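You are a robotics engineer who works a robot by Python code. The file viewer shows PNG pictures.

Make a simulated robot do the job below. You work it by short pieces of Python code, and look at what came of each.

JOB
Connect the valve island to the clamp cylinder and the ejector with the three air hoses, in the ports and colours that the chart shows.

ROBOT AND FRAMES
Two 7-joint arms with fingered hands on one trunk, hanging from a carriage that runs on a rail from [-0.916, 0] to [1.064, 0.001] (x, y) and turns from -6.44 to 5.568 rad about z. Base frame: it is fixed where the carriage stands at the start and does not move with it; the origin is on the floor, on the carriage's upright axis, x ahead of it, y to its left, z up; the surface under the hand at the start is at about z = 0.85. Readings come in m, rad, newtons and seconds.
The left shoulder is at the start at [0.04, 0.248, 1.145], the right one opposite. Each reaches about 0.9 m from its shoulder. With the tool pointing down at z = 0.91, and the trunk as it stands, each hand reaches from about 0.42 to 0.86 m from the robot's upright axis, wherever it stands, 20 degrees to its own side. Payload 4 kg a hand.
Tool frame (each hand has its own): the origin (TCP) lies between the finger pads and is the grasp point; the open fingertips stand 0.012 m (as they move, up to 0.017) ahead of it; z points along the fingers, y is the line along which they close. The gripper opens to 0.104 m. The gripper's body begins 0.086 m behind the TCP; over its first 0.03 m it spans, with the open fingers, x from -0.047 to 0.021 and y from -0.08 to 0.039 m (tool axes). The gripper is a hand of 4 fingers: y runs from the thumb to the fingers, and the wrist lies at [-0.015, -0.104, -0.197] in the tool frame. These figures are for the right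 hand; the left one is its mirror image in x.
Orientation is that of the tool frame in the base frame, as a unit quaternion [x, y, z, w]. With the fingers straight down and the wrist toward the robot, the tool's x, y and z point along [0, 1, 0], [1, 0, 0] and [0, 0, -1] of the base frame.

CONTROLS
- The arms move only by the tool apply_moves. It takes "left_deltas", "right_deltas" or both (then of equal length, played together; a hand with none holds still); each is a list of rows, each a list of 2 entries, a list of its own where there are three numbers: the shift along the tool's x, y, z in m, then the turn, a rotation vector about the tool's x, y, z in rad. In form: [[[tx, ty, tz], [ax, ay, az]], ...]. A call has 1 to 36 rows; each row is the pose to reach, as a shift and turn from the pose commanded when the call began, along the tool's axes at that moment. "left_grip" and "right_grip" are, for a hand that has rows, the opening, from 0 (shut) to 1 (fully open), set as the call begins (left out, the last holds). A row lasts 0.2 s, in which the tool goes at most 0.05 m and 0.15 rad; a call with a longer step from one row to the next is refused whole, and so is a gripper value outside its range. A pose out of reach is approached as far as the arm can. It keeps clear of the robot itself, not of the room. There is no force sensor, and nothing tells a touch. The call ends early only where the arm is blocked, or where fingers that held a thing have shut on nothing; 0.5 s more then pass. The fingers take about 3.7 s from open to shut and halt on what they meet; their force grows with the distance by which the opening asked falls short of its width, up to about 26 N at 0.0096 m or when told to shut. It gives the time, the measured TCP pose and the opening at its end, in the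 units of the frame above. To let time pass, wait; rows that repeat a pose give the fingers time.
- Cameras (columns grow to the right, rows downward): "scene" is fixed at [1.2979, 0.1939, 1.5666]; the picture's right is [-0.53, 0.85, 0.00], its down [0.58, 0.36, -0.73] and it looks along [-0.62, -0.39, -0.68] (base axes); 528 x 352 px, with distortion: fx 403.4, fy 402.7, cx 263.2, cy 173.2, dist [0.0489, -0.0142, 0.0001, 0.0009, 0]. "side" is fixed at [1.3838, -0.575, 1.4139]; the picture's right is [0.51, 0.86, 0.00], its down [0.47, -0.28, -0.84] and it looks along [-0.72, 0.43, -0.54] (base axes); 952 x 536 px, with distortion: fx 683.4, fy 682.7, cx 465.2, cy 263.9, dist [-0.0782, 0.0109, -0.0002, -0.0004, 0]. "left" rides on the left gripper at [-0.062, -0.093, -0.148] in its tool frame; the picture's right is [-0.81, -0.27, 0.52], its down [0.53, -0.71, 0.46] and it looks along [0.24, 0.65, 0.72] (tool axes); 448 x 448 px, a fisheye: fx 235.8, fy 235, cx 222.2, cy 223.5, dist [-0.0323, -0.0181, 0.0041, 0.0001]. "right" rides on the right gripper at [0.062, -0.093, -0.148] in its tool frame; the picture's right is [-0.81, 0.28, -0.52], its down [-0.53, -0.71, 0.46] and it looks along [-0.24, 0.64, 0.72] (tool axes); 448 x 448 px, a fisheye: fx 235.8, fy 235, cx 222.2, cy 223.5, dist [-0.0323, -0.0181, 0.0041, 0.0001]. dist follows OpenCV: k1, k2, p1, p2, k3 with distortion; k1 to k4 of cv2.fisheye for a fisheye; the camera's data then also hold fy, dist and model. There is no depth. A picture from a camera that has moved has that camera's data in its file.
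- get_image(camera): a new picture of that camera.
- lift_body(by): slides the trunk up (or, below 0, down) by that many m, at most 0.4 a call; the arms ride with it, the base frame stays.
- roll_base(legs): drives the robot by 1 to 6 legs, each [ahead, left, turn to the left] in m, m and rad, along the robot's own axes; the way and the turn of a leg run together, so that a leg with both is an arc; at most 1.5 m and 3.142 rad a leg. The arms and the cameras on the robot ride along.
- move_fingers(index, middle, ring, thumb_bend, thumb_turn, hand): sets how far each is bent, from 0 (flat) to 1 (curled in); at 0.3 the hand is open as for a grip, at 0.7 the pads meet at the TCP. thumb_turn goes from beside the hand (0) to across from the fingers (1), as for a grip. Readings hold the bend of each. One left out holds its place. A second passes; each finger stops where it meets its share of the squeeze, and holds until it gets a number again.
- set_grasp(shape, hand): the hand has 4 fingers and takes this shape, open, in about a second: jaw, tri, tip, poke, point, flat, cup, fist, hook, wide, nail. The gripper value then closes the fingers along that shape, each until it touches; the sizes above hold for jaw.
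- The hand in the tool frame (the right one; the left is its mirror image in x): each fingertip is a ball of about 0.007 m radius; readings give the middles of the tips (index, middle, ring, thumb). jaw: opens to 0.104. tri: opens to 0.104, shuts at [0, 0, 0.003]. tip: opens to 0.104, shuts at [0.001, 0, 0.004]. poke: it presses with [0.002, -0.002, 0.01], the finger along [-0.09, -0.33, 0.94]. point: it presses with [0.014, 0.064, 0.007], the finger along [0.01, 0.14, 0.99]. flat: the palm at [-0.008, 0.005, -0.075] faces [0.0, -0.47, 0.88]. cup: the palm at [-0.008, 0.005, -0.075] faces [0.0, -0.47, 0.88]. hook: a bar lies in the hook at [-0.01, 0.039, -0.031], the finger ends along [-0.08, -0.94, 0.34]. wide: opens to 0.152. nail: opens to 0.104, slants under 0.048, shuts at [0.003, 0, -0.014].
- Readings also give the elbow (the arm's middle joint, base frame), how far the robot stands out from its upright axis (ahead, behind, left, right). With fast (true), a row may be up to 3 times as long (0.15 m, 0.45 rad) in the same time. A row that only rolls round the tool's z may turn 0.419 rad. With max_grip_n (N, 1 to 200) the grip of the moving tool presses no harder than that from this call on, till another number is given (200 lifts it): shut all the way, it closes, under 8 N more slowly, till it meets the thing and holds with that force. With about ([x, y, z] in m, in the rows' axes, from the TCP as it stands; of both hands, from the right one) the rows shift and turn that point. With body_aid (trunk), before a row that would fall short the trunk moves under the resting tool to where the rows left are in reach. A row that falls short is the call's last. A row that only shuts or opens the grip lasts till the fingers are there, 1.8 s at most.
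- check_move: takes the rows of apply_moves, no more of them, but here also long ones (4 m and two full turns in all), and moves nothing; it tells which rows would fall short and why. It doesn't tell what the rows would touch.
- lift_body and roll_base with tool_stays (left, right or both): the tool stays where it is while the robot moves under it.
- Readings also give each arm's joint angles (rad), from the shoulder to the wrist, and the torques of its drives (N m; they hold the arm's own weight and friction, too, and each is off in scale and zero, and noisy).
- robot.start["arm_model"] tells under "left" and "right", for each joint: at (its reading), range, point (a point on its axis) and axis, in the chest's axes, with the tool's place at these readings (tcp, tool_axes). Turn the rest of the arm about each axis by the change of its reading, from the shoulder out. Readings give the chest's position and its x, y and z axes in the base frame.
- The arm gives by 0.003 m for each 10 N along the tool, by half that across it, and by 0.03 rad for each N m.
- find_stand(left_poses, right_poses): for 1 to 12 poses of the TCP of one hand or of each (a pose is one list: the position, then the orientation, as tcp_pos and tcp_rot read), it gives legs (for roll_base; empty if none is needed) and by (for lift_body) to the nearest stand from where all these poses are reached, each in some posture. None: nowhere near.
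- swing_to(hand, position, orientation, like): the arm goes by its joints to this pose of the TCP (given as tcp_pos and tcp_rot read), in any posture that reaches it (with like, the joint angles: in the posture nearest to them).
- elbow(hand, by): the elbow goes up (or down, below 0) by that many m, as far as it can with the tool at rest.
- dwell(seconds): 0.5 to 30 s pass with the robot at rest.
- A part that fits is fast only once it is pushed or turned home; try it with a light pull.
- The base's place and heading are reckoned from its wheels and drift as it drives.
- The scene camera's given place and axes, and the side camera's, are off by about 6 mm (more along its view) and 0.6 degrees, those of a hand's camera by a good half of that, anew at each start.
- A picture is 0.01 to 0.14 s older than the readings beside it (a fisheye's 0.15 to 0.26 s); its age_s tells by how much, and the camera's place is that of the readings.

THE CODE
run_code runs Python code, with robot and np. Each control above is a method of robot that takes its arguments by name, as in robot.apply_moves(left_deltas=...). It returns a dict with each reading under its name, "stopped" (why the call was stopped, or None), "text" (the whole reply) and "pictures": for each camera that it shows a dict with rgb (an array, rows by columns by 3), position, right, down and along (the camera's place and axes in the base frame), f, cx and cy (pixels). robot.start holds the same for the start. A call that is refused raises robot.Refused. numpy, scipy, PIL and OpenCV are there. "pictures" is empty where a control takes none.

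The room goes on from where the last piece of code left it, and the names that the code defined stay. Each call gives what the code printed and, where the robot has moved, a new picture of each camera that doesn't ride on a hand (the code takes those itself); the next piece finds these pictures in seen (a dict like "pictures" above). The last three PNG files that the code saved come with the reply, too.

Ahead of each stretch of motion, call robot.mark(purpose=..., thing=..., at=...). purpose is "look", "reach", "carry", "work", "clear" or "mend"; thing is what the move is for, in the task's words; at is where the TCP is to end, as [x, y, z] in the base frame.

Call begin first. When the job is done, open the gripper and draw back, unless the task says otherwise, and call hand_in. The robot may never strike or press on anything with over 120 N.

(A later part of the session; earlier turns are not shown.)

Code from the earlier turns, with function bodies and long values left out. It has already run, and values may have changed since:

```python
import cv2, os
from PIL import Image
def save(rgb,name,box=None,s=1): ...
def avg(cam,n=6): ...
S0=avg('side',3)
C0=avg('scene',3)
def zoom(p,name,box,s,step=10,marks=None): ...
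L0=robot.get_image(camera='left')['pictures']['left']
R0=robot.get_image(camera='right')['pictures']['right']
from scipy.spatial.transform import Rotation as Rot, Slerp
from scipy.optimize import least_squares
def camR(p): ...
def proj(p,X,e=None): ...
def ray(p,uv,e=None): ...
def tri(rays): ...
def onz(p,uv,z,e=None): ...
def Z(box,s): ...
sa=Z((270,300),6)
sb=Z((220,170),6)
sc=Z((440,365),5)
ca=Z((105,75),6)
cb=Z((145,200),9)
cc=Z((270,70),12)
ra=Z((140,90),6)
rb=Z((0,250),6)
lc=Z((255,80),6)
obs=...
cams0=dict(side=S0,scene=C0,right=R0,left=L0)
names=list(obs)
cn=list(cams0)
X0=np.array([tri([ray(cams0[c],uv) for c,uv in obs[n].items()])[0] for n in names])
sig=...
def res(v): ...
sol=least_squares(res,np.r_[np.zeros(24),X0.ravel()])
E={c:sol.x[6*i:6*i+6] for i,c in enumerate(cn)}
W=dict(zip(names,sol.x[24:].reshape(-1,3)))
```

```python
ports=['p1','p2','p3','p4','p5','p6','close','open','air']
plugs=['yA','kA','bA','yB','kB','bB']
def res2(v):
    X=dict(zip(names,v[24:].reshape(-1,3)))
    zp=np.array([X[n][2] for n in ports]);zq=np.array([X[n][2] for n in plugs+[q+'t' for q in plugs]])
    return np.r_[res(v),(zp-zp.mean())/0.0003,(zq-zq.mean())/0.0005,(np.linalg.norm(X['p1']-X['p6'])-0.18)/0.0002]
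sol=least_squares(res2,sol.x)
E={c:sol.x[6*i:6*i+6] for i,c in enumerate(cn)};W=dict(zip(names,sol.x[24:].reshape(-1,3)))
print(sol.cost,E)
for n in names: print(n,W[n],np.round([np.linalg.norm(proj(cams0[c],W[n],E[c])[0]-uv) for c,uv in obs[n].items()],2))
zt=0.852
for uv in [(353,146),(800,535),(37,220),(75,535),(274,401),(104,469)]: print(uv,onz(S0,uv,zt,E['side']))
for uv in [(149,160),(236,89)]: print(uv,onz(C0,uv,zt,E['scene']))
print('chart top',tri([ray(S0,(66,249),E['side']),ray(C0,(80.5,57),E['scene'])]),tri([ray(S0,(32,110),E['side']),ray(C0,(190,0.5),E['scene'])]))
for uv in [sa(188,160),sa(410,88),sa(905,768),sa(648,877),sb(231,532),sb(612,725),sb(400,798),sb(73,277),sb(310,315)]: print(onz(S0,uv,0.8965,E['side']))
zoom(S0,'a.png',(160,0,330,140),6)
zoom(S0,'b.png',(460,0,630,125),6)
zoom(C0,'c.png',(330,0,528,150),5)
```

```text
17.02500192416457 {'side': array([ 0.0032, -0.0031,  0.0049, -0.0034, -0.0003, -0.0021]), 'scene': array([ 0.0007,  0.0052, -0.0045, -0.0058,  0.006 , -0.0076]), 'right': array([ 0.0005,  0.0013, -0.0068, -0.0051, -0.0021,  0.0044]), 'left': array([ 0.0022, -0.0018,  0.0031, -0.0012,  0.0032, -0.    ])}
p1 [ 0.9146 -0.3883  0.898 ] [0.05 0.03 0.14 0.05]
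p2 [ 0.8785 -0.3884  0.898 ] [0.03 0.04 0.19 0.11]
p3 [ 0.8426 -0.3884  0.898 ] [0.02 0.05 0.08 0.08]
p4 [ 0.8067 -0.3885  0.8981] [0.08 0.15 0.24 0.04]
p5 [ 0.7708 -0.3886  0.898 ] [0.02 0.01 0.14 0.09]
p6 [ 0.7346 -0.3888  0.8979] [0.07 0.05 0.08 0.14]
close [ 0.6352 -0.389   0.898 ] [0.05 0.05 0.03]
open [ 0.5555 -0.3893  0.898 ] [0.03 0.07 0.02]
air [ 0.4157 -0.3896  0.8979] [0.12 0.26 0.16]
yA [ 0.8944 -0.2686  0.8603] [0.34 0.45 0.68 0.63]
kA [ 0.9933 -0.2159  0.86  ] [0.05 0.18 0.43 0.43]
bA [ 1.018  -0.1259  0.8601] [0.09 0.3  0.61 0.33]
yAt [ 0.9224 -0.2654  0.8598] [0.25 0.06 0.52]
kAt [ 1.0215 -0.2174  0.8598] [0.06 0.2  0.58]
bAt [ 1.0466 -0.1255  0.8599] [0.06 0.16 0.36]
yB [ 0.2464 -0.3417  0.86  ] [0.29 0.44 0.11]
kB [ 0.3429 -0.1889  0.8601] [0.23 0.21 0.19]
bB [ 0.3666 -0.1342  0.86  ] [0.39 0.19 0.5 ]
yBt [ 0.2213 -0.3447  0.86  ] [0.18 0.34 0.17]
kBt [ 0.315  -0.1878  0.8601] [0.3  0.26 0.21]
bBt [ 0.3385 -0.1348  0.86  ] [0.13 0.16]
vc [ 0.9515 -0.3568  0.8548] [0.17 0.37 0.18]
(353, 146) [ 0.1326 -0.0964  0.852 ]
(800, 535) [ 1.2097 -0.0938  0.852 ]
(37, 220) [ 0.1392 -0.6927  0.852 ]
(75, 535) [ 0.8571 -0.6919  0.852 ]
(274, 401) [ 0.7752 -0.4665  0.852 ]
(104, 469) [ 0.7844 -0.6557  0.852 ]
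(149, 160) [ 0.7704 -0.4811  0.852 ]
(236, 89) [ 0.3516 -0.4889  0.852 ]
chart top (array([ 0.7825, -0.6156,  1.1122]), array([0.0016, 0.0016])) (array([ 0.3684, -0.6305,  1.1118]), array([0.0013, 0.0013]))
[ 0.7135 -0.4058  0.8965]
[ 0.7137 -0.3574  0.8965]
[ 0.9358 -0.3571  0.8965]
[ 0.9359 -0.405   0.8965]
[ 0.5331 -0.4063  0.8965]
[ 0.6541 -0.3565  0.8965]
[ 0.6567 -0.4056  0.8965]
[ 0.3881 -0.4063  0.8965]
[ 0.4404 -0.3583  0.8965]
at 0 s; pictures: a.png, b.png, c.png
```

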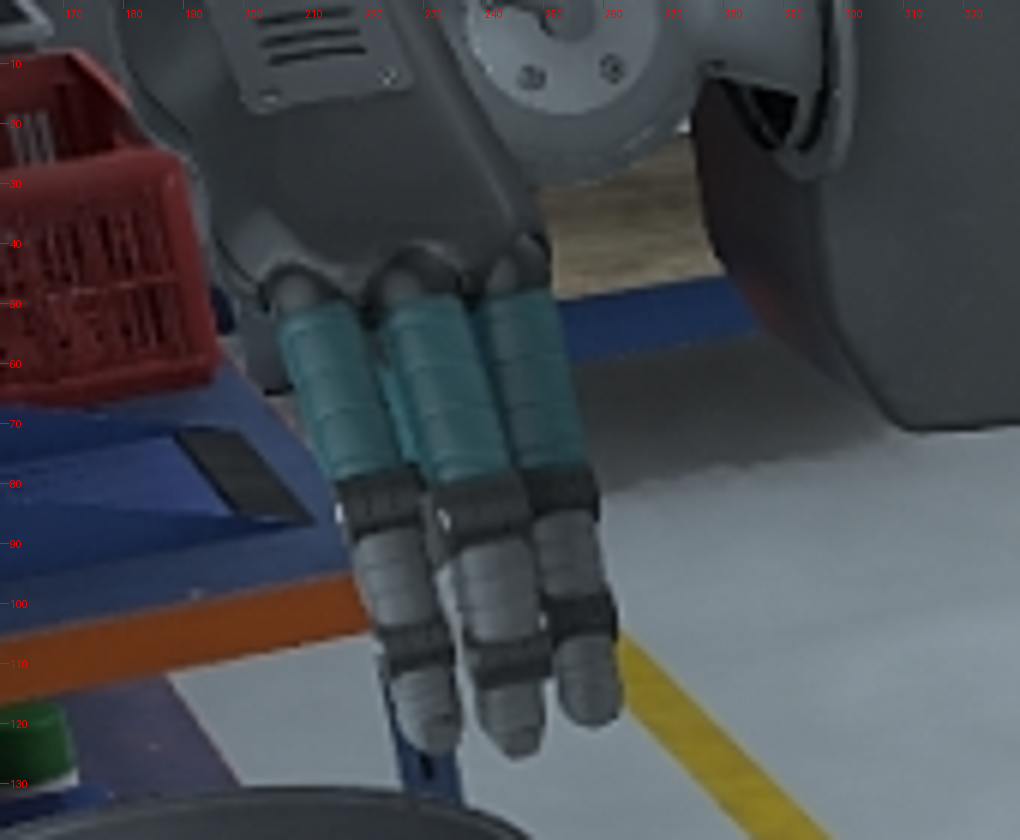

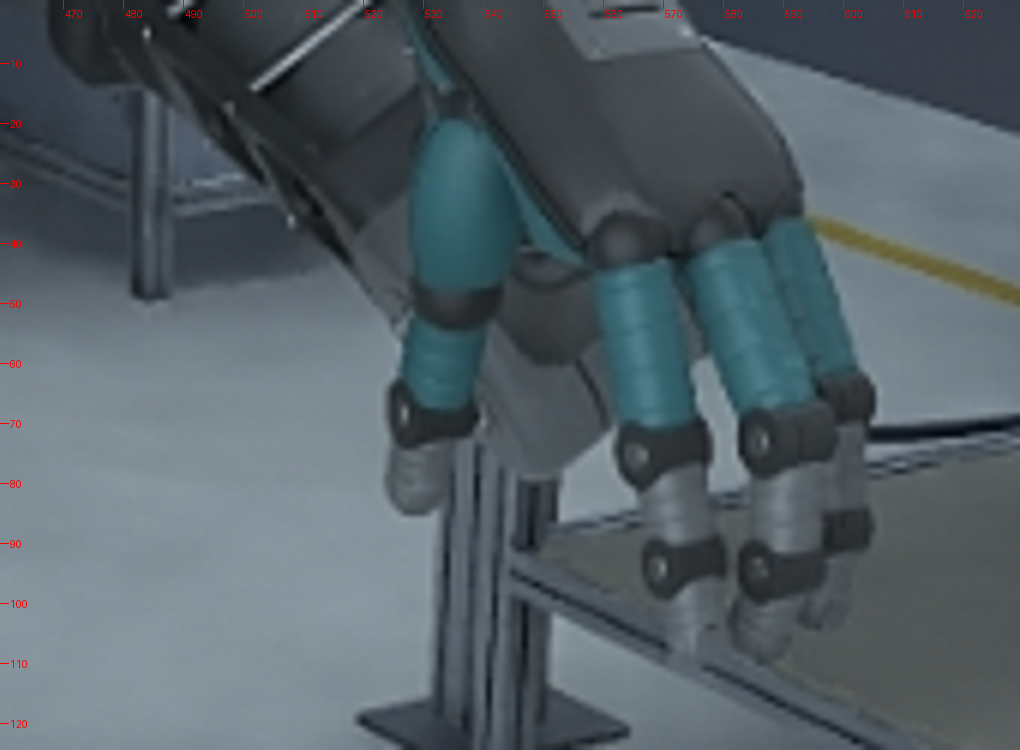

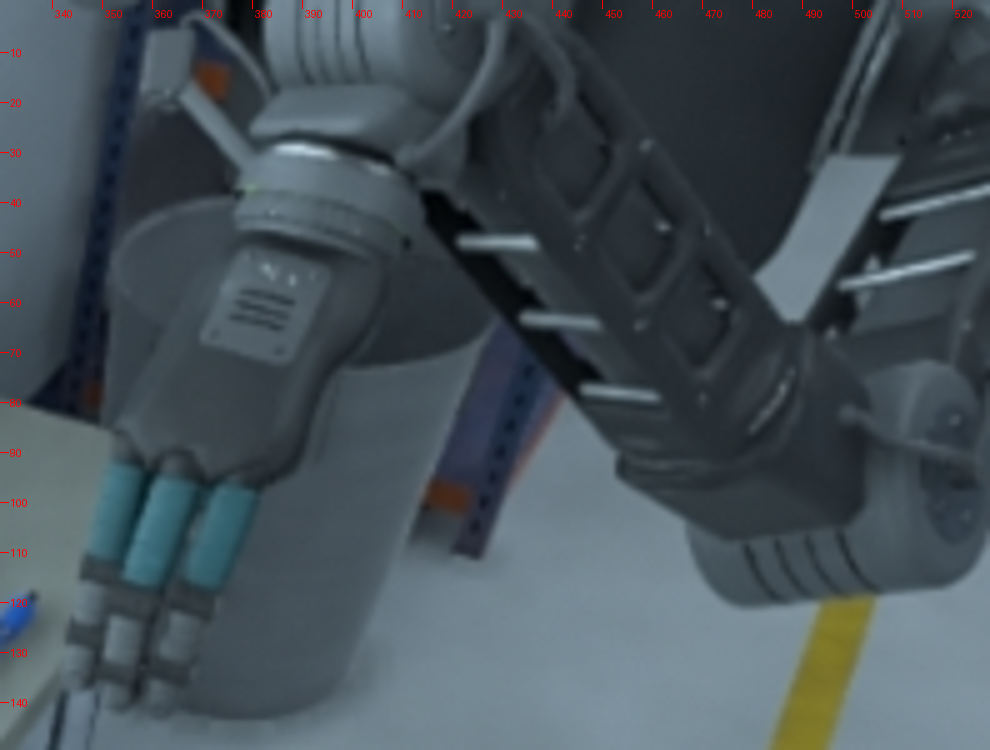

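```python
AM=robot.start['arm_model']
def rod(ax,t):
    K=np.array([[0,-ax[2],ax[1]],[ax[2],0,-ax[0]],[-ax[1],ax[0],0]]);return np.eye(3)+np.sin(t)*K+(1-np.cos(t))*K@K
def fk(h,q):
    m=AM[h];R=np.eye(3);t=np.zeros(3);pts=[];axs=[]
    for i in range(7):
        a=np.array(m['axis'][i]);a/=np.linalg.norm(a);p=np.array(m['point'][i])
        pts.append(R@p+t);axs.append(R@a)
        Ri=rod(a,q[i]-m['at'][i]);t=R@(p-Ri@p)+t;R=R@Ri
    return R@np.array(m['tcp'])+t,R@np.array(m['tool_axes']).T,np.array(pts),np.array(axs)
def ik(h,p,Rm,q0,stand=(0,0,1.146),it=60,ns=0.0):
    Rc=rod([0,0,1],stand[1]);c=np.array([stand[0],0,stand[2]])
    p=Rc.T@(p-c);Rm=Rc.T@Rm;rg=np.array(AM[h]['range']);q=np.array(q0,float);mid=rg.mean(1);hw=(rg[:,1]-rg[:,0])/2
    for k in range(it):
        x,R,pts,axs=fk(h,q)
        e=np.r_[p-x,0.3*Rot.from_matrix(Rm@R.T).as_rotvec()]
        if np.linalg.norm(e)<2e-4 and (ns==0 or k>it//2): break
        J=np.r_[np.cross(axs,x-pts).T,0.3*axs.T]
        Ji=J.T@np.linalg.inv(J@J.T+1e-4*np.eye(6));dq=Ji@e
        if ns and k<it//2: dq+=(np.eye(7)-Ji@J)@(-ns*((q-mid)/hw)**5)
        dq*=min(1,0.4/np.abs(dq).max());q=np.clip(q+dq,rg[:,0]+.02,rg[:,1]-.02)
    return q,np.linalg.norm(e),(Rc@pts.T).T+c,np.min(np.minimum(q-rg[:,0],rg[:,1]-q))
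UZ=np.array([0,0,1.])
def unit(v): v=np.array(v,float); return v/np.linalg.norm(v)
def Rpick(u,a):
    a=np.radians(a);z=np.sin(a)*u-np.cos(a)*UZ;x=np.cos(a)*u+np.sin(a)*UZ;return np.c_[x,np.cross(z,x),z]
def Rins(psi,a):
    a=np.radians(a);psi=np.radians(psi);w=np.array([np.cos(psi),-np.sin(psi),0]);z=-np.sin(a)*UZ+np.cos(a)*w;x=-np.cos(a)*UZ-np.sin(a)*w;return np.c_[x,np.cross(z,x),z]
U={n:unit((W[n+'t']-W[n])*[1,1,0]) for n in plugs}
print({n:np.degrees(np.arctan2(u[1],u[0])).round(1) for n,u in U.items()})
def simpath(h,q,poses,stand,n=12):
    out=[]
    for (p0,R0_),(p1,R1) in zip(poses[:-1],poses[1:]):
        sl=Slerp([0,1],Rot.from_matrix([R0_,R1]));me=0;mm=9
        for s in np.linspace(0,1,n+1)[1:]:
            q,e,pts,m=ik(h,p0+(p1-p0)*s,sl(s).as_matrix(),q,stand,it=20,ns=0.05);me=max(me,e);mm=min(mm,m)
        print(np.round(q,2),'err %.3f marg %.2f'%(me,mm),'elb',pts[3].round(2),'wr',pts[5].round(2))
    return q
st=robot.start
q0=np.array(st['right_joint angles']);p0=np.array(st['right_tcp_pos']);Rr0=Rot.from_quat(st['right_tcp_rot']).as_matrix()
for lift in (0,0.2):
    print('lift',lift)
    poses=[(p0+[0,0,lift],Rr0)]
    for pl,po in [('bB','close'),('kB','open'),('yB','air')]:
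        poses+=[(W[pl],Rpick(U[pl],25)),(W[po]+[0,0,.02],Rins(65,25))]
    q=simpath('right',q0,poses,(0,0,1.146+lift))
    poses=[(poses[-1][0]+[.42,0,0],poses[-1][1])]
    for pl,po in [('bA','p2'),('kA','p5'),('yA','p4')]:
        poses+=[(W[pl],Rpick(U[pl],25)),(W[po]+[0,0,.02],Rins(90,25))]
    q=simpath('right',q,poses,(0.42,0,1.146+lift))
for uv in [(312,71),(435,52),(275,30)]:
    c,d=ray(S0,uv,E['side'])
    print([ (c+d*(x-c[0])/d[0]).round(3) for x in (0.15,0.1,0.05,0,-0.09)])
```

```text
{'yA': np.float64(6.5), 'kA': np.float64(-3.0), 'bA': np.float64(0.8), 'yB': np.float64(-173.1), 'kB': np.float64(177.9), 'bB': np.float64(-178.8)}
lift 0
[-1.13  2.37  0.71  1.91  2.68 -0.86 -1.1 ] err 0.004 marg 0.02 elb [ 0.27 -0.46  1.23] wr [ 0.47 -0.24  1.04]
[-1.05  2.41  0.51  1.88  0.31 -1.14  0.95] err 0.000 marg 0.09 elb [ 0.27 -0.45  1.25] wr [ 0.47 -0.28  1.01]
[-1.09  2.15  0.66  2.01  2.54 -0.91 -1.05] err 0.000 marg 0.07 elb [ 0.22 -0.51  1.21] wr [ 0.44 -0.3   1.03]
[-0.94  2.28  0.41  2.16  0.22 -1.29  0.98] err 0.000 marg 0.19 elb [ 0.23 -0.49  1.25] wr [ 0.39 -0.28  1.01]
[ 0.1   1.7  -0.5   2.13  2.25 -1.34 -1.27] err 0.000 marg 0.15 elb [ 0.06 -0.57  1.18] wr [ 0.36 -0.43  1.03]
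[ 0.41  1.51 -0.97  2.49 -0.18 -1.48  0.49] err 0.107 marg 0.02 elb [ 0.07 -0.57  1.11] wr [ 0.27 -0.3   1.  ]
[ 0.46 -0.3  -0.33  1.56 -0.91 -1.84  1.76] err 0.014 marg 0.02 elb [ 0.62 -0.14  0.88] wr [ 0.92 -0.02  1.03]
[ 0.    0.23 -0.19  2.27 -0.82 -1.53 -0.43] err 0.000 marg 0.10 elb [ 0.49 -0.32  0.83] wr [ 0.77 -0.22  1.01]
[ 0.35 -0.28 -0.17  1.76 -0.97 -1.78  1.6 ] err 0.000 marg 0.12 elb [ 0.59 -0.15  0.87] wr [ 0.9  -0.11  1.03]
[-0.36  0.22 -0.17  2.49 -0.92 -1.5  -0.42] err 0.045 marg 0.02 elb [ 0.38 -0.31  0.84] wr [ 0.68 -0.22  0.99]
[ 0.02 -0.22 -0.14  2.23 -0.86 -1.71  1.32] err 0.023 marg 0.02 elb [ 0.5  -0.17  0.83] wr [ 0.79 -0.18  1.03]
[-0.23  0.21 -0.17  2.49 -0.88 -1.51 -0.44] err 0.000 marg 0.03 elb [ 0.42 -0.31  0.83] wr [ 0.7  -0.22  1.02]
lift 0.2
[-1.13  2.55  0.56  1.69  2.84 -0.62 -1.52] err 0.229 marg 0.02 elb [ 0.3  -0.42  1.44] wr [ 0.52 -0.25  1.21]
[-1.13  2.51  0.52  1.79  2.84  1.39 -1.93] err 0.367 marg 0.02 elb [ 0.3  -0.43  1.44] wr [ 0.48 -0.26  1.19]
[-1.13  2.46  0.48  1.75  2.84 -0.61 -1.59] err 0.328 marg 0.02 elb [ 0.29 -0.44  1.43] wr [ 0.49 -0.3   1.18]
[-1.13  2.46  0.42  1.96  2.84  1.51 -1.85] err 0.313 marg 0.02 elb [ 0.29 -0.44  1.43] wr [ 0.42 -0.27  1.16]
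[-1.13  2.25  0.15  1.78  2.84 -0.76 -1.97] err 0.254 marg 0.02 elb [ 0.24 -0.5   1.41] wr [ 0.4  -0.43  1.1 ]
[-1.13  2.43  0.24  2.24  2.84  1.79 -1.7 ] err 0.263 marg 0.02 elb [ 0.28 -0.45  1.43] wr [ 0.31 -0.28  1.12]
[-1.13  2.55  1.08  2.36  2.84  1.99  0.09] err 0.759 marg 0.02 elb [ 0.72 -0.41  1.45] wr [ 0.73 -0.08  1.32]
[-1.13  2.35  0.65  2.27  2.84  1.99 -1.86] err 0.747 marg 0.02 elb [ 0.69 -0.46  1.43] wr [ 0.77 -0.2   1.21]
[-1.13  2.55  0.91  2.42  2.84  1.99  0.32] err 0.713 marg 0.02 elb [ 0.72 -0.41  1.45] wr [ 0.71 -0.11  1.27]
[-1.13  2.39  0.52  2.46  2.84  1.99 -1.79] err 0.704 marg 0.02 elb [ 0.69 -0.46  1.43] wr [ 0.7  -0.2   1.19]
[-1.13  2.38  0.66  2.49  2.84  1.98  0.39] err 0.589 marg 0.02 elb [ 0.69 -0.46  1.43] wr [ 0.69 -0.17  1.22]
[-1.13  2.37  0.57  2.4   2.84  1.99 -1.82] err 0.589 marg 0.02 elb [ 0.69 -0.46  1.43] wr [ 0.72 -0.2   1.2 ]
[array([ 0.15 , -0.171,  1.027]), array([ 0.1  , -0.155,  1.011]), array([ 0.05 , -0.139,  0.995]), array([ 0.   , -0.123,  0.98 ]), array([-0.09 , -0.093,  0.951])]
[array([0.15 , 0.091, 1.024]), array([0.1  , 0.118, 1.008]), array([0.05 , 0.145, 0.992]), array([0.   , 0.172, 0.977]), array([-0.09 ,  0.22 ,  0.948])]
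[array([ 0.15 , -0.231,  1.111]), array([ 0.1  , -0.217,  1.099]), array([ 0.05 , -0.203,  1.086]), array([ 0.   , -0.189,  1.074]), array([-0.09 , -0.164,  1.052])]
at 0 s; pictures: none, as the robot has not moved
```

```python
rng=np.random.default_rng(0)
def sols(h,p,Rm,stand,n=25):
    rg=np.array(AM[h]['range']);out=[]
    for i in range(n):
        q,e,pts,m=ik(h,p,Rm,rng.uniform(rg[:,0],rg[:,1])*0.8,stand,it=50,ns=0.03)
        if e<1e-3: out.append((m,q,pts))
    return out
def show(h,name,p,Rm,stand):
    s=[x for x in sols(h,p,Rm,stand) if x[1][5]<0]
    if not s: print(name,'none');return
    b=max(s,key=lambda x:x[0]);t=max(s,key=lambda x:x[2][3][2])
    print(name,'best m %.2f'%b[0],b[1].round(2),'elb',b[2][3].round(2),'| top',t[1].round(2),t[2][3].round(2))
import time;t0=time.time()
for stand in [(0,0,1.146),(0,0,1.35)]:
    print(stand)
    for pl,po in [('bB','close'),('kB','open'),('yB','air')]:
        show('right',pl,W[pl],Rpick(U[pl],25),stand);show('right',po,W[po]+[0,0,.02],Rins(65,25),stand)
for stand in [(0.42,0,1.35),(0.5,0,1.45)]:
    print(stand)
    for pl,po in [('bA','p2'),('kA','p5'),('yA','p4')]:
        show('right',pl,W[pl],Rpick(U[pl],25),stand);show('right',po,W[po]+[0,0,.02],Rins(90,25),stand)
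print(time.time()-t0)
```

```text
(0, 0, 1.146)
bB best m 0.40 [ 0.61  0.76 -0.71  1.91  1.72 -1.6  -0.56] elb [ 0.2  -0.46  0.96] | top [ 0.61  0.76 -0.71  1.91  1.72 -1.6  -0.56] [ 0.2  -0.46  0.96]
close best m 0.63 [ 0.49  0.78 -0.57  1.88 -0.16 -1.22 -0.15] elb [ 0.18 -0.46  0.94] | top [-1.08  2.37  0.57  1.88  0.29 -1.15  0.9 ] [ 0.27 -0.46  1.24]
kB best m 0.46 [ 0.48  0.96 -0.6   2.01  1.8  -1.55 -0.61] elb [ 0.16 -0.5   0.98] | top [ 0.48  0.96 -0.6   2.01  1.8  -1.55 -0.61] [ 0.16 -0.5   0.98]
open best m 0.35 [ 0.06  0.2  -0.01  2.16 -0.36 -1.12 -0.78] elb [ 0.09 -0.31  0.83] | top [-0.85  2.46  0.26  2.16  0.28 -1.24  1.16] [ 0.25 -0.45  1.29]
yB best m 0.39 [-0.16  1.81 -0.31  2.13  2.34 -1.26 -1.34] elb [ 0.08 -0.57  1.21] | top [-0.16  1.81 -0.31  2.13  2.34 -1.26 -1.34] [ 0.08 -0.57  1.21]
air none
(0, 0, 1.35)
bB best m 0.78 [ 0.64  0.73 -1.16  1.53  1.71 -1.22 -0.96] elb [ 0.2  -0.44  1.15] | top [ 1.2   0.74 -1.95  1.53  2.25 -0.87 -1.14] [ 0.28 -0.45  1.25]
close best m 1.04 [ 0.46  0.7  -0.89  1.46 -0.5  -0.97  0.34] elb [ 0.17 -0.44  1.12] | top [ 0.46  0.7  -0.89  1.46 -0.5  -0.97  0.34] [ 0.17 -0.44  1.12]
kB best m 0.71 [ 0.39  0.83 -0.88  1.63  1.64 -1.3  -0.99] elb [ 0.15 -0.47  1.14] | top [ 0.39  0.83 -0.88  1.63  1.64 -1.3  -0.99] [ 0.15 -0.47  1.14]
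open best m 0.78 [ 0.04  0.65 -0.51  1.74 -0.65 -0.95  0.17] elb [ 0.08 -0.43  1.08] | top [ 1.47  0.76 -2.46  1.74 -0.09 -1.34  1.17] [ 0.29 -0.46  1.3 ]
yB best m 0.78 [ 0.57  1.3  -1.33  1.74  1.99 -1.16 -1.44] elb [ 0.11 -0.55  1.26] | top [ 0.57  1.3  -1.33  1.74  1.99 -1.16 -1.44] [ 0.11 -0.55  1.26]
air best m 0.43 [-0.55  0.06  0.05  2.08 -0.82 -0.52 -0.31] elb [-0.1  -0.27  1.06] | top [ 1.3   1.01 -2.43  2.08 -0.37 -1.59  1.12] [ 0.22 -0.51  1.28]
(0.42, 0, 1.35)
bA best m 0.35 [ 0.57  0.07 -0.88  1.14 -0.27 -1.66  2.44] elb [ 0.65 -0.25  1.09] | top [ 1.13  0.19 -1.85  1.14  0.66 -1.56  2.95] [ 0.75 -0.28  1.2 ]
p2 best m 0.60 [-0.18  0.2  -0.23  1.83 -1.03 -1.19  0.08] elb [ 0.43 -0.31  1.03] | top [ 1.45  0.64 -2.47  1.83  0.33 -1.74  1.37] [ 0.73 -0.43  1.29]
kA best m 0.38 [ 0.33  0.12 -0.55  1.37 -0.5  -1.62  2.24] elb [ 0.59 -0.27  1.05] | top [ 0.95  0.46 -1.57  1.37  0.42 -1.65  2.88] [ 0.71 -0.37  1.17]
p5 best m 0.43 [-0.5   0.29 -0.25  2.08 -1.09 -1.24  0.2 ] elb [ 0.34 -0.33  1.06] | top [ 1.16  0.89 -2.27  2.08  0.01 -1.98  1.28] [ 0.66 -0.48  1.24]
yA best m 0.35 [ 0.21  0.63 -0.83  1.83 -0.18 -1.65  2.42] elb [ 0.54 -0.42  1.08] | top [ 1.43  0.6  -2.35  1.83  0.64 -1.43 -2.98] [ 0.73 -0.41  1.29]
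p4 best m 0.50 [-0.39  0.26 -0.24  2.01 -1.07 -1.22  0.15] elb [ 0.37 -0.32  1.05] | top [ 1.33  0.78 -2.4   2.01  0.17 -1.9   1.36] [ 0.69 -0.46  1.27]
(0.5, 0, 1.45)
bA best m 0.24 [ 0.53  0.16 -1.22  1.11 -0.1  -1.58  2.76] elb [ 0.71 -0.27  1.18] | top [ 0.53  0.16 -1.22  1.11 -0.1  -1.58  2.76] [ 0.71 -0.27  1.18]
p2 best m 0.72 [-0.32  0.32 -0.36  1.69 -1.13 -1.21  0.46] elb [ 0.47 -0.34  1.14] | top [ 0.16  0.77 -1.13  1.69 -0.63 -1.64  0.82] [ 0.59 -0.45  1.2 ]
kA best m 0.35 [ 0.04 -0.05 -0.33  1.33 -0.81 -1.36  2.28] elb [ 0.58 -0.22  1.13] | top [ 1.11  0.32 -2.2   1.33  0.72 -1.41 -2.96] [ 0.81 -0.33  1.29]
p5 best m 0.50 [-0.65  0.23 -0.25  1.86 -1.34 -1.11  0.56] elb [ 0.37 -0.32  1.18] | top [ 0.79  0.8  -2.2   1.86 -0.14 -1.99  1.43] [ 0.7  -0.46  1.27]
yA best m 0.63 [-0.2   0.39 -0.56  1.71 -0.56 -1.38  2.37] elb [ 0.51 -0.36  1.14] | top [ 1.21  0.46 -2.49  1.71  0.53 -1.4  -2.72] [ 0.81 -0.38  1.32]
p4 best m 0.27 [ 0.06  0.85 -1.2   1.81 -0.67 -1.74  0.91] elb [ 0.57 -0.47  1.21] | top [ 0.57  0.87 -1.84  1.81 -0.33 -1.89  1.2 ] [ 0.66 -0.48  1.25]
6.0422773361206055
at 0 s; pictures: none, as the robot has not moved
```

```python
last=dict(robot.start)
def upd(r,pr=True):
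    global last
    last={**last,**r}
    if pr:
        print('t',r.get('clock'),'stopped',r.get('stopped'),'pos',last['right_tcp_pos'],'open',last['right_opening'],'bend',last['right_bend'])
        print(' tips',np.array(last['right_fingertips']).tolist(),'\n q',last['right_joint angles'],'elb',last['right_elbow'],'tau',last['right_joint torques'])
    return r
def pose(): return np.array(last['right_tcp_pos']),Rot.from_quat(last['right_tcp_rot']).as_matrix()
def rows_for(poses,base=None):
    p0,R0_=base if base is not None else pose()
    return [[(R0_.T@(p-p0)).tolist(),Rot.from_matrix(R0_.T@Rm).as_rotvec().tolist()] for p,Rm in poses]
robot.mark(purpose='reach',thing='blue hose, plug at the cylinder end',at=W['bB'].round(3).tolist())
r=upd(robot.set_grasp(shape='tip',hand='right'))
r=upd(robot.lift_body(by=0.18,tool_stays='right'))
print(r['text'])
print(robot.check_move(right_deltas=rows_for([(W['bB']+[0,0,.05],Rpick(U['bB'],25)),(W['bB'],Rpick(U['bB'],25)),(W['bB']+[0,0,.06],Rpick(U['bB'],25)),(W['close']+[0,0,.06],Rins(65,25)),(W['close']+[0,0,.02],Rins(65,25))]))['text'])
R1=robot.get_image(camera='right')['pictures']['right'];S1=robot.get_image(camera='side')['pictures']['side'];C1=robot.get_image(camera='scene')['pictures']['scene']
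save(R1['rgb'],'a.png',s=2);zoom(S1,'b.png',(160,0,330,140),6);zoom(C1,'c.png',(190,0,280,70),10)
```

```text
t 0.9 stopped None pos [0.4848, -0.3838, 1.1088] open 0.1035 bend [0.31, 0.9, 0.92, 0.3, 0.97]
 tips [[0.0007, 0.0575, 0.0032], [-0.0092, -0.0039, -0.0428], [-0.0246, -0.007, -0.0507], [-0.0005, -0.0589, 0.0025]] 
 q [0.115, 2.145, 0.054, 2.046, 1.836, -0.89, 0.555] elb [0.0483, -0.5187, 1.326] tau [7.83, 10.71, 6.94, -4.44, -0.2, 0.59, 0.05]
t 4.0 stopped None pos [0.4859, -0.3839, 1.1073] open 0.1041 bend [0.3, 0.93, 0.95, 0.3, 0.97]
 tips [[-0.0001, 0.0586, 0.0016], [-0.0089, -0.0044, -0.0469], [-0.0247, -0.0068, -0.0552], [-0.0001, -0.0597, 0.0026]] 
 q [-0.188, 2.058, -0.089, 2.162, 1.243, -0.588, 0.97] elb [0.0969, -0.5361, 1.4642] tau [10.07, 11.59, 6.63, -2.04, -0.2, 0.32, -0.01]
clock: 4.0
left_tcp_pos: [0.6383, 0.0175, 1.2745]
left_tcp_rot: [0.707, 0.707, -0.001, -0.001]
left_opening: 0.1039
left_shape: jaw
left_bend: [0.3, 0.3, 0.3, 0.3, 0.97]
left_fingertips: [[-0.006, 0.0581, 0.0024], [0.0107, 0.0595, 0.0043], [0.0288, 0.0601, 0.0001], [0.0003, -0.0593, 0.0023]]
left_joint angles: [1.243, 0.005, -0.632, 1.389, 0.358, -1.868, 0.651]
left_joint torques: [21.17, 0.09, 3.55, 3.3, -0.17, 0.89, 0.1]
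left_elbow: [0.3555, 0.2325, 1.2429]
right_tcp_pos: [0.4859, -0.3839, 1.1073]
right_tcp_rot: [0.707, 0.707, 0.0, -0.001]
right_opening: 0.1041
right_shape: tip
right_bend: [0.3, 0.93, 0.95, 0.3, 0.97]
right_fingertips: [[-0.0001, 0.0586, 0.0016], [-0.0089, -0.0044, -0.0469], [-0.0247, -0.0068, -0.0552], [-0.0001, -0.0597, 0.0026]]
right_joint angles: [-0.188, 2.058, -0.089, 2.162, 1.243, -0.588, 0.97]
right_joint torques: [10.07, 11.59, 6.63, -2.04, -0.2, 0.32, -0.01]
right_elbow: [0.0969, -0.5361, 1.4642]
trunk travel left (down, up): [-0.447, 0.316]
robot x, y, heading: [0.0002, -0.0017, -0.002]
stands out: [0.714, 0.094, 0.317, 0.618]
chest position: [-0.0002, 0.0003, 1.3249]
chest axes: [[1.0, 0.0, 0.0001], [0.0, 1.0, 0.0], [-0.0001, 0.0, 1.0]]
right hand would fall short: row 1, 2, 3, 4, 5 (row 1: joint 1, 2 at its end (1 is at the shoulder); short by 0.046 m and 0.227 rad; another posture of the arm reaches the last pose; with body_aid the robot looks for a place from which the rows are in reach)
right fingertips at the last pose, as now bent (base frame): [[0.688, -0.366, 0.918], [0.615, -0.355, 0.947], [0.612, -0.356, 0.965], [0.581, -0.416, 0.918]]
at 4 s; pictures: scene, side, a.png, b.png, c.png
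```

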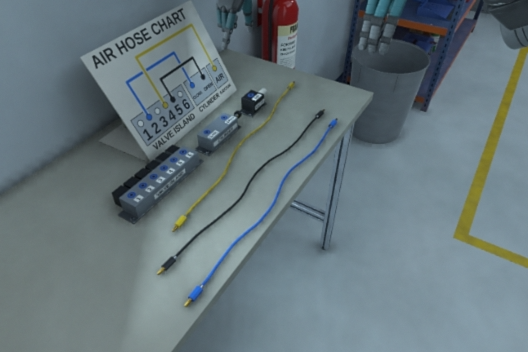

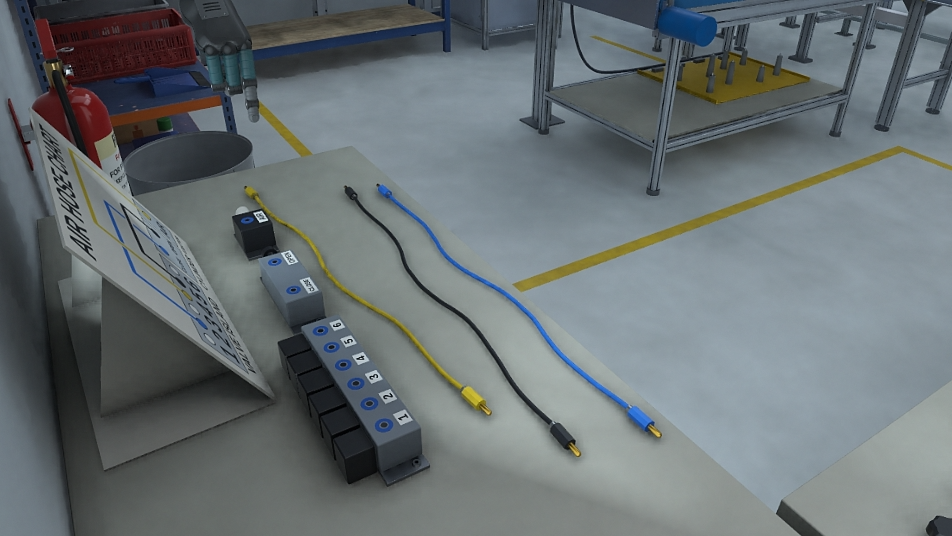

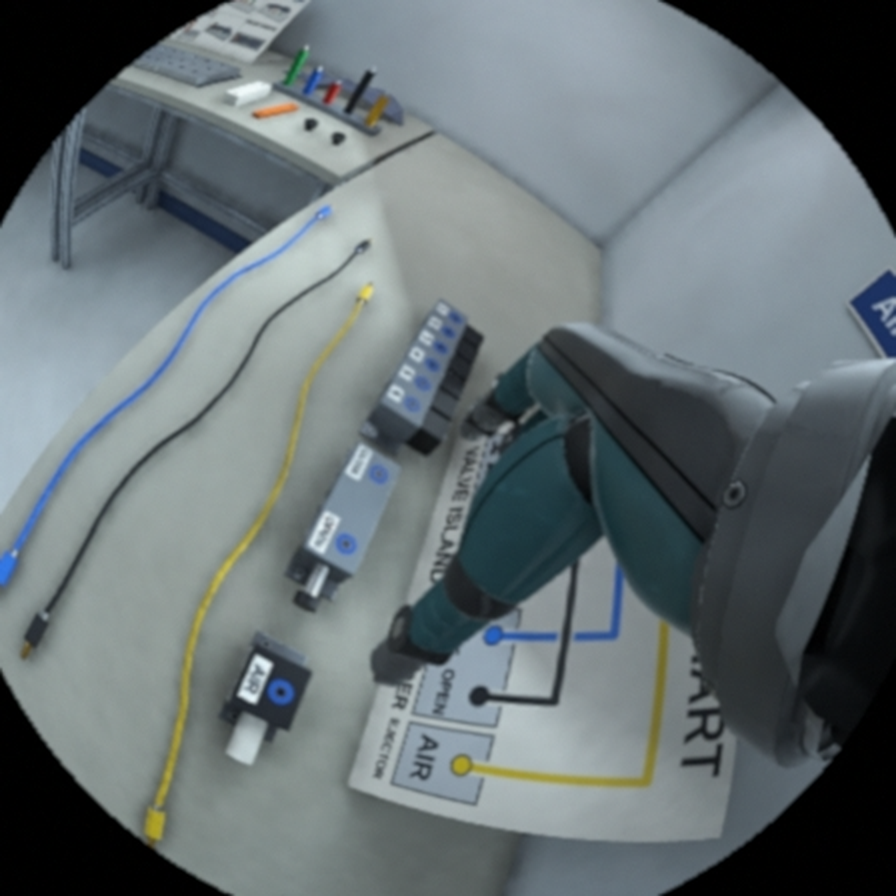

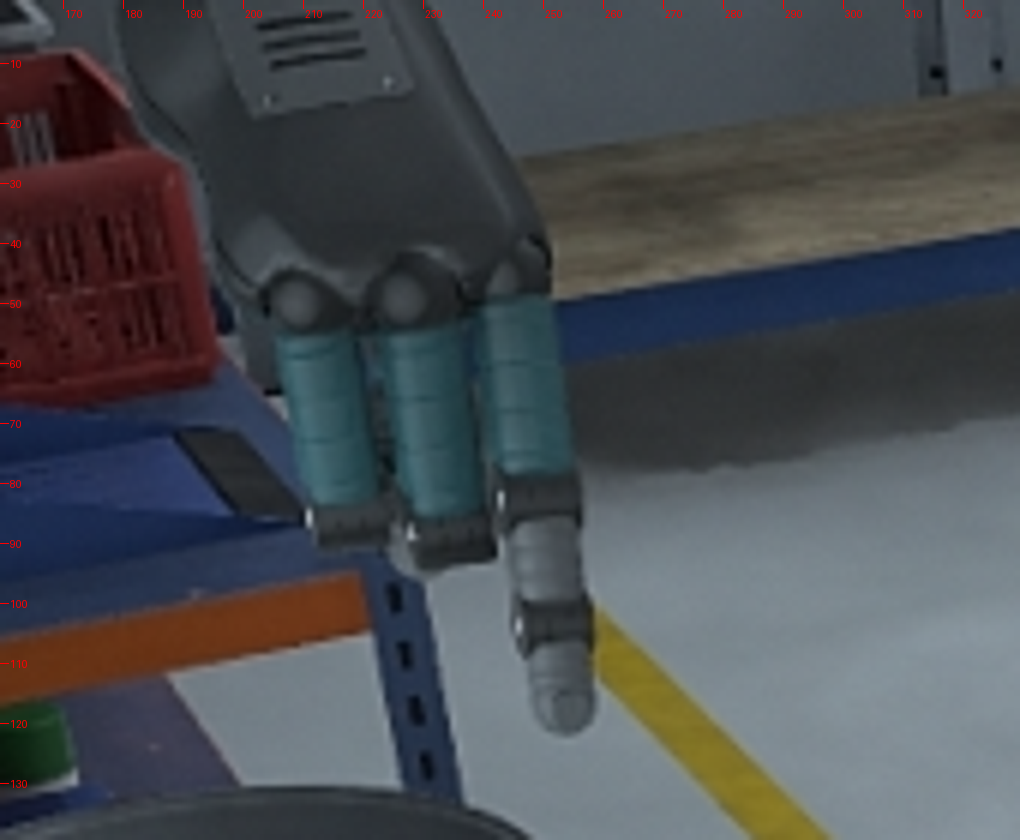

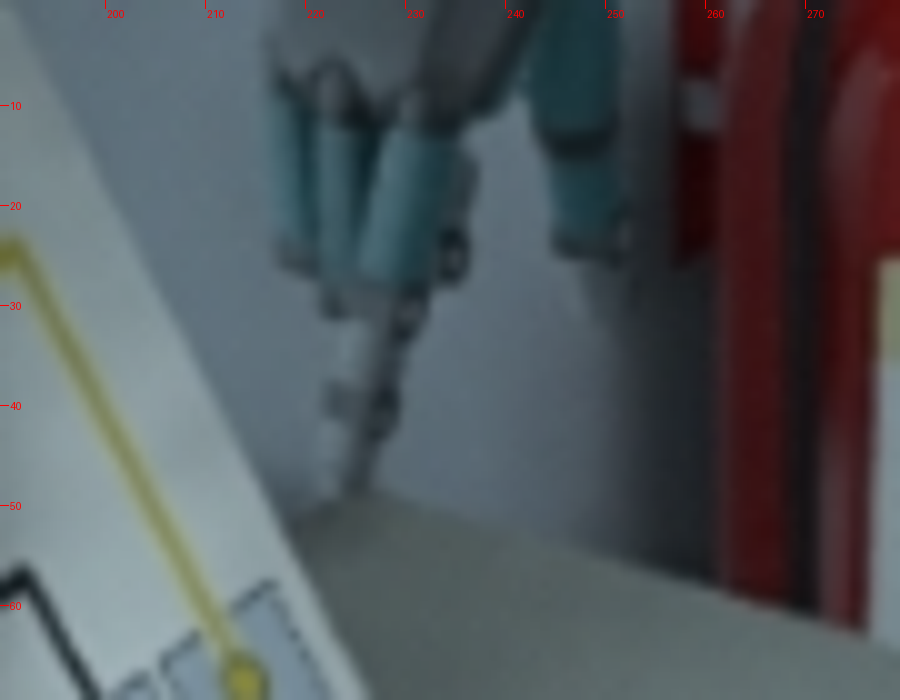

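```python
def stand(): return (last['chest position'][0],0,last['chest position'][2])
A=30
def bestq(p,Rm,h='right'):
    s=[x for x in sols(h,p,Rm,stand(),40) if x[1][5]<0]
    return sorted(s,key=lambda x:-x[0])
def jpath(q0,q1,h='right',n=8):
    c=np.array([stand()[0],0,stand()[2]])
    for s in np.linspace(0,1,n+1):
        x,R,pts,_=fk(h,q0+(q1-q0)*s)
        print('tcp',(x+c).round(3),'cam',(x+c+R@[.062,-.093,-.148]).round(2),'wr',(pts[5]+c).round(2),'elb',(pts[3]+c).round(2))
Rk=Rpick(U['bB'],A);pre=W['bB']+[0,0,0.09]
b=bestq(pre,Rk)
for x in b[:5]: print(round(x[0],2),x[1].round(2),x[2][3].round(2))
jpath(np.array(last['right_joint angles']),b[0][1])
```

```text
0.8 [ 1.09  0.88 -1.53  1.72  2.06 -1.18 -0.82] [ 0.25 -0.48  1.22]
0.51 [ 0.6   0.75 -0.89  1.72  1.72 -1.5  -0.71] [ 0.2  -0.45  1.13]
0.44 [ 0.53  0.7  -0.78  1.72  1.65 -1.56 -0.71] [ 0.19 -0.44  1.11]
0.36 [ 0.46  0.63 -0.66  1.72  1.57 -1.65 -0.7 ] [ 0.18 -0.42  1.09]
0.23 [ 0.37  0.51 -0.5   1.72  1.45 -1.78 -0.71] [ 0.17 -0.39  1.06]
tcp [ 0.485 -0.383  1.109] cam [ 0.39 -0.32  1.26] wr [ 0.38 -0.4   1.31] elb [ 0.1  -0.54  1.47]
tcp [ 0.464 -0.422  1.081] cam [ 0.39 -0.36  1.24] wr [ 0.38 -0.44  1.29] elb [ 0.07 -0.56  1.42]
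tcp [ 0.443 -0.427  1.043] cam [ 0.38 -0.38  1.21] wr [ 0.37 -0.46  1.25] elb [ 0.06 -0.57  1.38]
tcp [ 0.426 -0.402  1.004] cam [ 0.37 -0.38  1.18] wr [ 0.38 -0.47  1.21] elb [ 0.06 -0.57  1.33]
tcp [ 0.413 -0.354  0.972] cam [ 0.37 -0.36  1.15] wr [ 0.4  -0.45  1.18] elb [ 0.08 -0.57  1.28]
tcp [ 0.403 -0.294  0.953] cam [ 0.37 -0.33  1.13] wr [ 0.42 -0.41  1.14] elb [ 0.11 -0.56  1.25]
tcp [ 0.392 -0.232  0.945] cam [ 0.37 -0.3   1.12] wr [ 0.44 -0.36  1.12] elb [ 0.15 -0.54  1.22]
tcp [ 0.38  -0.177  0.945] cam [ 0.38 -0.26  1.11] wr [ 0.46 -0.3   1.11] elb [ 0.2  -0.51  1.21]
tcp [ 0.367 -0.134  0.95 ] cam [ 0.39 -0.23  1.11] wr [ 0.48 -0.24  1.11] elb [ 0.25 -0.48  1.22]
at 4 s; pictures: none, as the robot has not moved
```

```python
def quat(Rm): return Rot.from_matrix(Rm).as_quat().tolist()
r=upd(robot.swing_to(hand='right',position=pre.tolist(),orientation=quat(Rk),like=[0.9,0.85,-1.3,1.72,1.95,-1.28,-0.77]))
cmd=(pre.copy(),Rk.copy())
SH=[]
def shot(tag=''):
    d={c:robot.get_image(camera=c)['pictures'][c] for c in ('right','side','scene','left')}
    d['pose']=pose();d['tips']=np.array(last['right_fingertips']);d['tag']=tag;d['q']=np.array(last['right_joint angles']);SH.append(d);return d
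s=shot('pre bB')
p,Rm=pose();print(p-pre,Rot.from_matrix(Rk.T@Rm).as_rotvec())
zoom(s['right'],'a.png',(0,0,448,448),2,step=50,marks=proj(s['right'],np.array([W[n] for n in names]),E['right']))
print(robot.check_move(right_deltas=rows_for([(W['bB'],Rk),(W['bB']+[0,0,.06],Rk),(W['close']+[0,0,.06],Rins(65,A)),(W['close']+[0,0,.02],Rins(65,A))]))['text'])
```

```text
t 7.2 stopped None pos [0.3663, -0.1337, 0.9508] open 0.1041 bend [0.3, 0.93, 0.95, 0.3, 0.97]
 tips [[-0.0001, 0.0586, 0.0016], [-0.0089, -0.0044, -0.0469], [-0.0247, -0.0068, -0.0552], [-0.0001, -0.0597, 0.0026]] 
 q [0.881, 0.85, -1.262, 1.717, 1.922, -1.3, -0.768] elb [0.2308, -0.4747, 1.183] tau [14.59, 3.6, 6.77, 2.94, 0.63, -0.03, -0.07]
[-0.0003  0.0005  0.0008] [-0.0002 -0.0016 -0.0042]
every row is in reach
right fingertips at the last pose, as now bent (base frame): [[0.688, -0.368, 0.916], [0.616, -0.359, 0.949], [0.614, -0.361, 0.967], [0.581, -0.417, 0.917]]
at 7 s; pictures: scene, side, a.png
```

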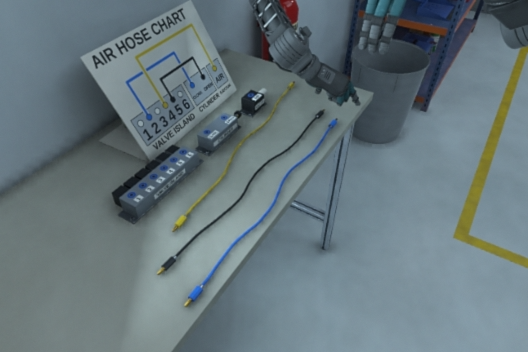

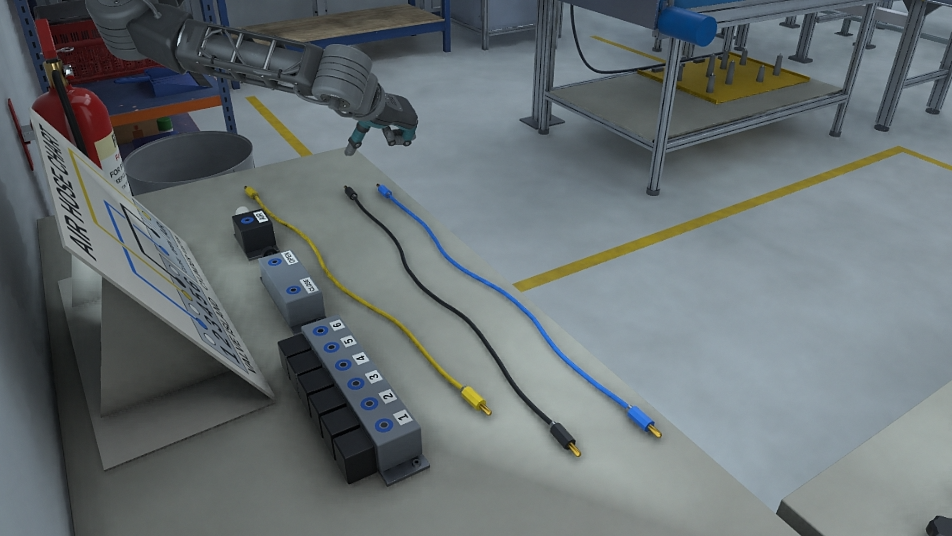

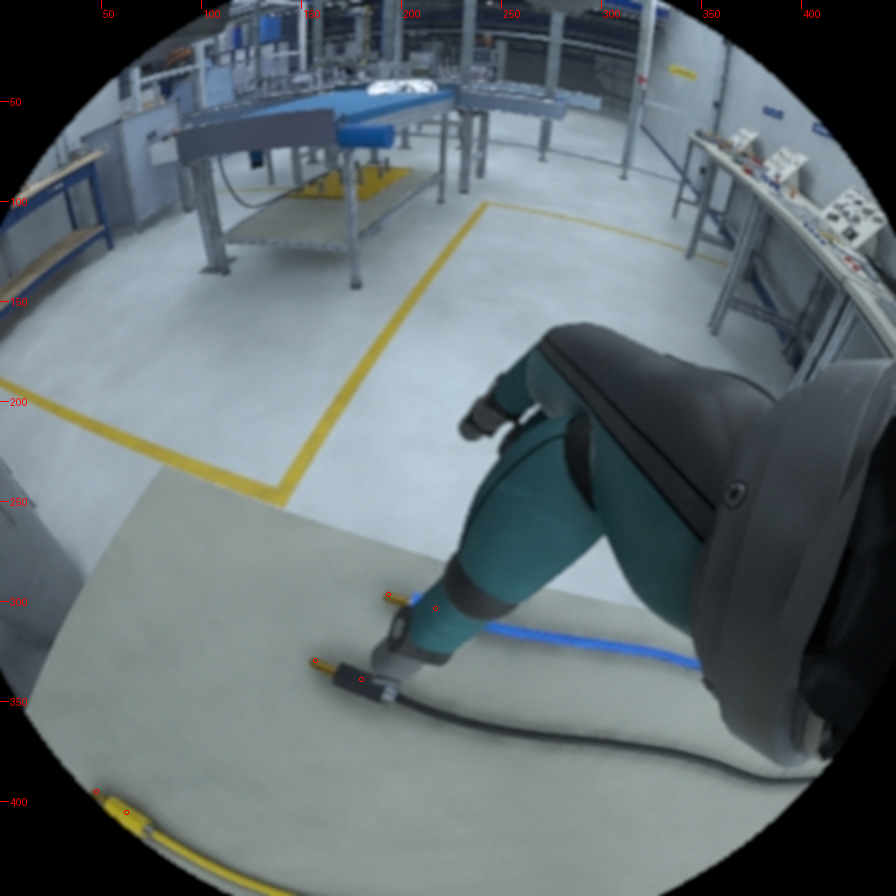

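```python
def tipsW(s): p,Rm=s['pose'];return s['tips']@Rm.T+p
def panel(items,name,size=480,cols=3):
    ims=[]
    for it in items:
        pic,c,half=it[:3];marks=it[3] if len(it)>3 else None
        box=(int(round(c[0]))-half,int(round(c[1]))-half,int(round(c[0]))+half,int(round(c[1]))+half)
        sc_=size//(2*half);ims.append(zoom(pic,None,box,sc_,step=5 if half<=20 else 10,marks=marks));print('panel',len(ims)-1,'box',box[:2],'scale',sc_)
    rows=(len(ims)+cols-1)//cols
    out=Image.new('RGB',(size*min(cols,len(ims)),size*rows))
    for i,im in enumerate(ims): out.paste(im,((i%cols)*size,(i//cols)*size))
    out.save(name)
def ball(pic,X,e,r=0.007,n=16):
    c=np.array(pic['position']);d=unit(X-c);a=unit(np.cross(d,[0.1,0.2,1]));b=np.cross(d,a)
    t=np.linspace(0,2*np.pi,n,endpoint=False)
    return proj(pic,np.r_[[X],X+r*(np.outer(np.cos(t),a)+np.outer(np.sin(t),b))],e)
T=tipsW(s)
it=[]
for c,X in [('right',T[0]),('right',T[3]),('side',T[3])]:
    m=ball(s[c],X,E[c]);it.append((s[c],m[0],20,m))
for n in ['bB','kB','yB']:
    m=proj(s['right'],np.array([W[n],W[n+'t']]),E['right']);it.append((s['right'],m[0]*.7+m[1]*.3,30,m))
panel(it,'a.png')
```

```text
panel 0 box (216, 193) scale 12
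panel 1 box (174, 310) scale 12
panel 2 box (329, 132) scale 12
panel 3 box (180, 272) scale 8
panel 4 box (144, 306) scale 8
panel 5 box (28, 372) scale 8
at 7 s; pictures: a.png
```

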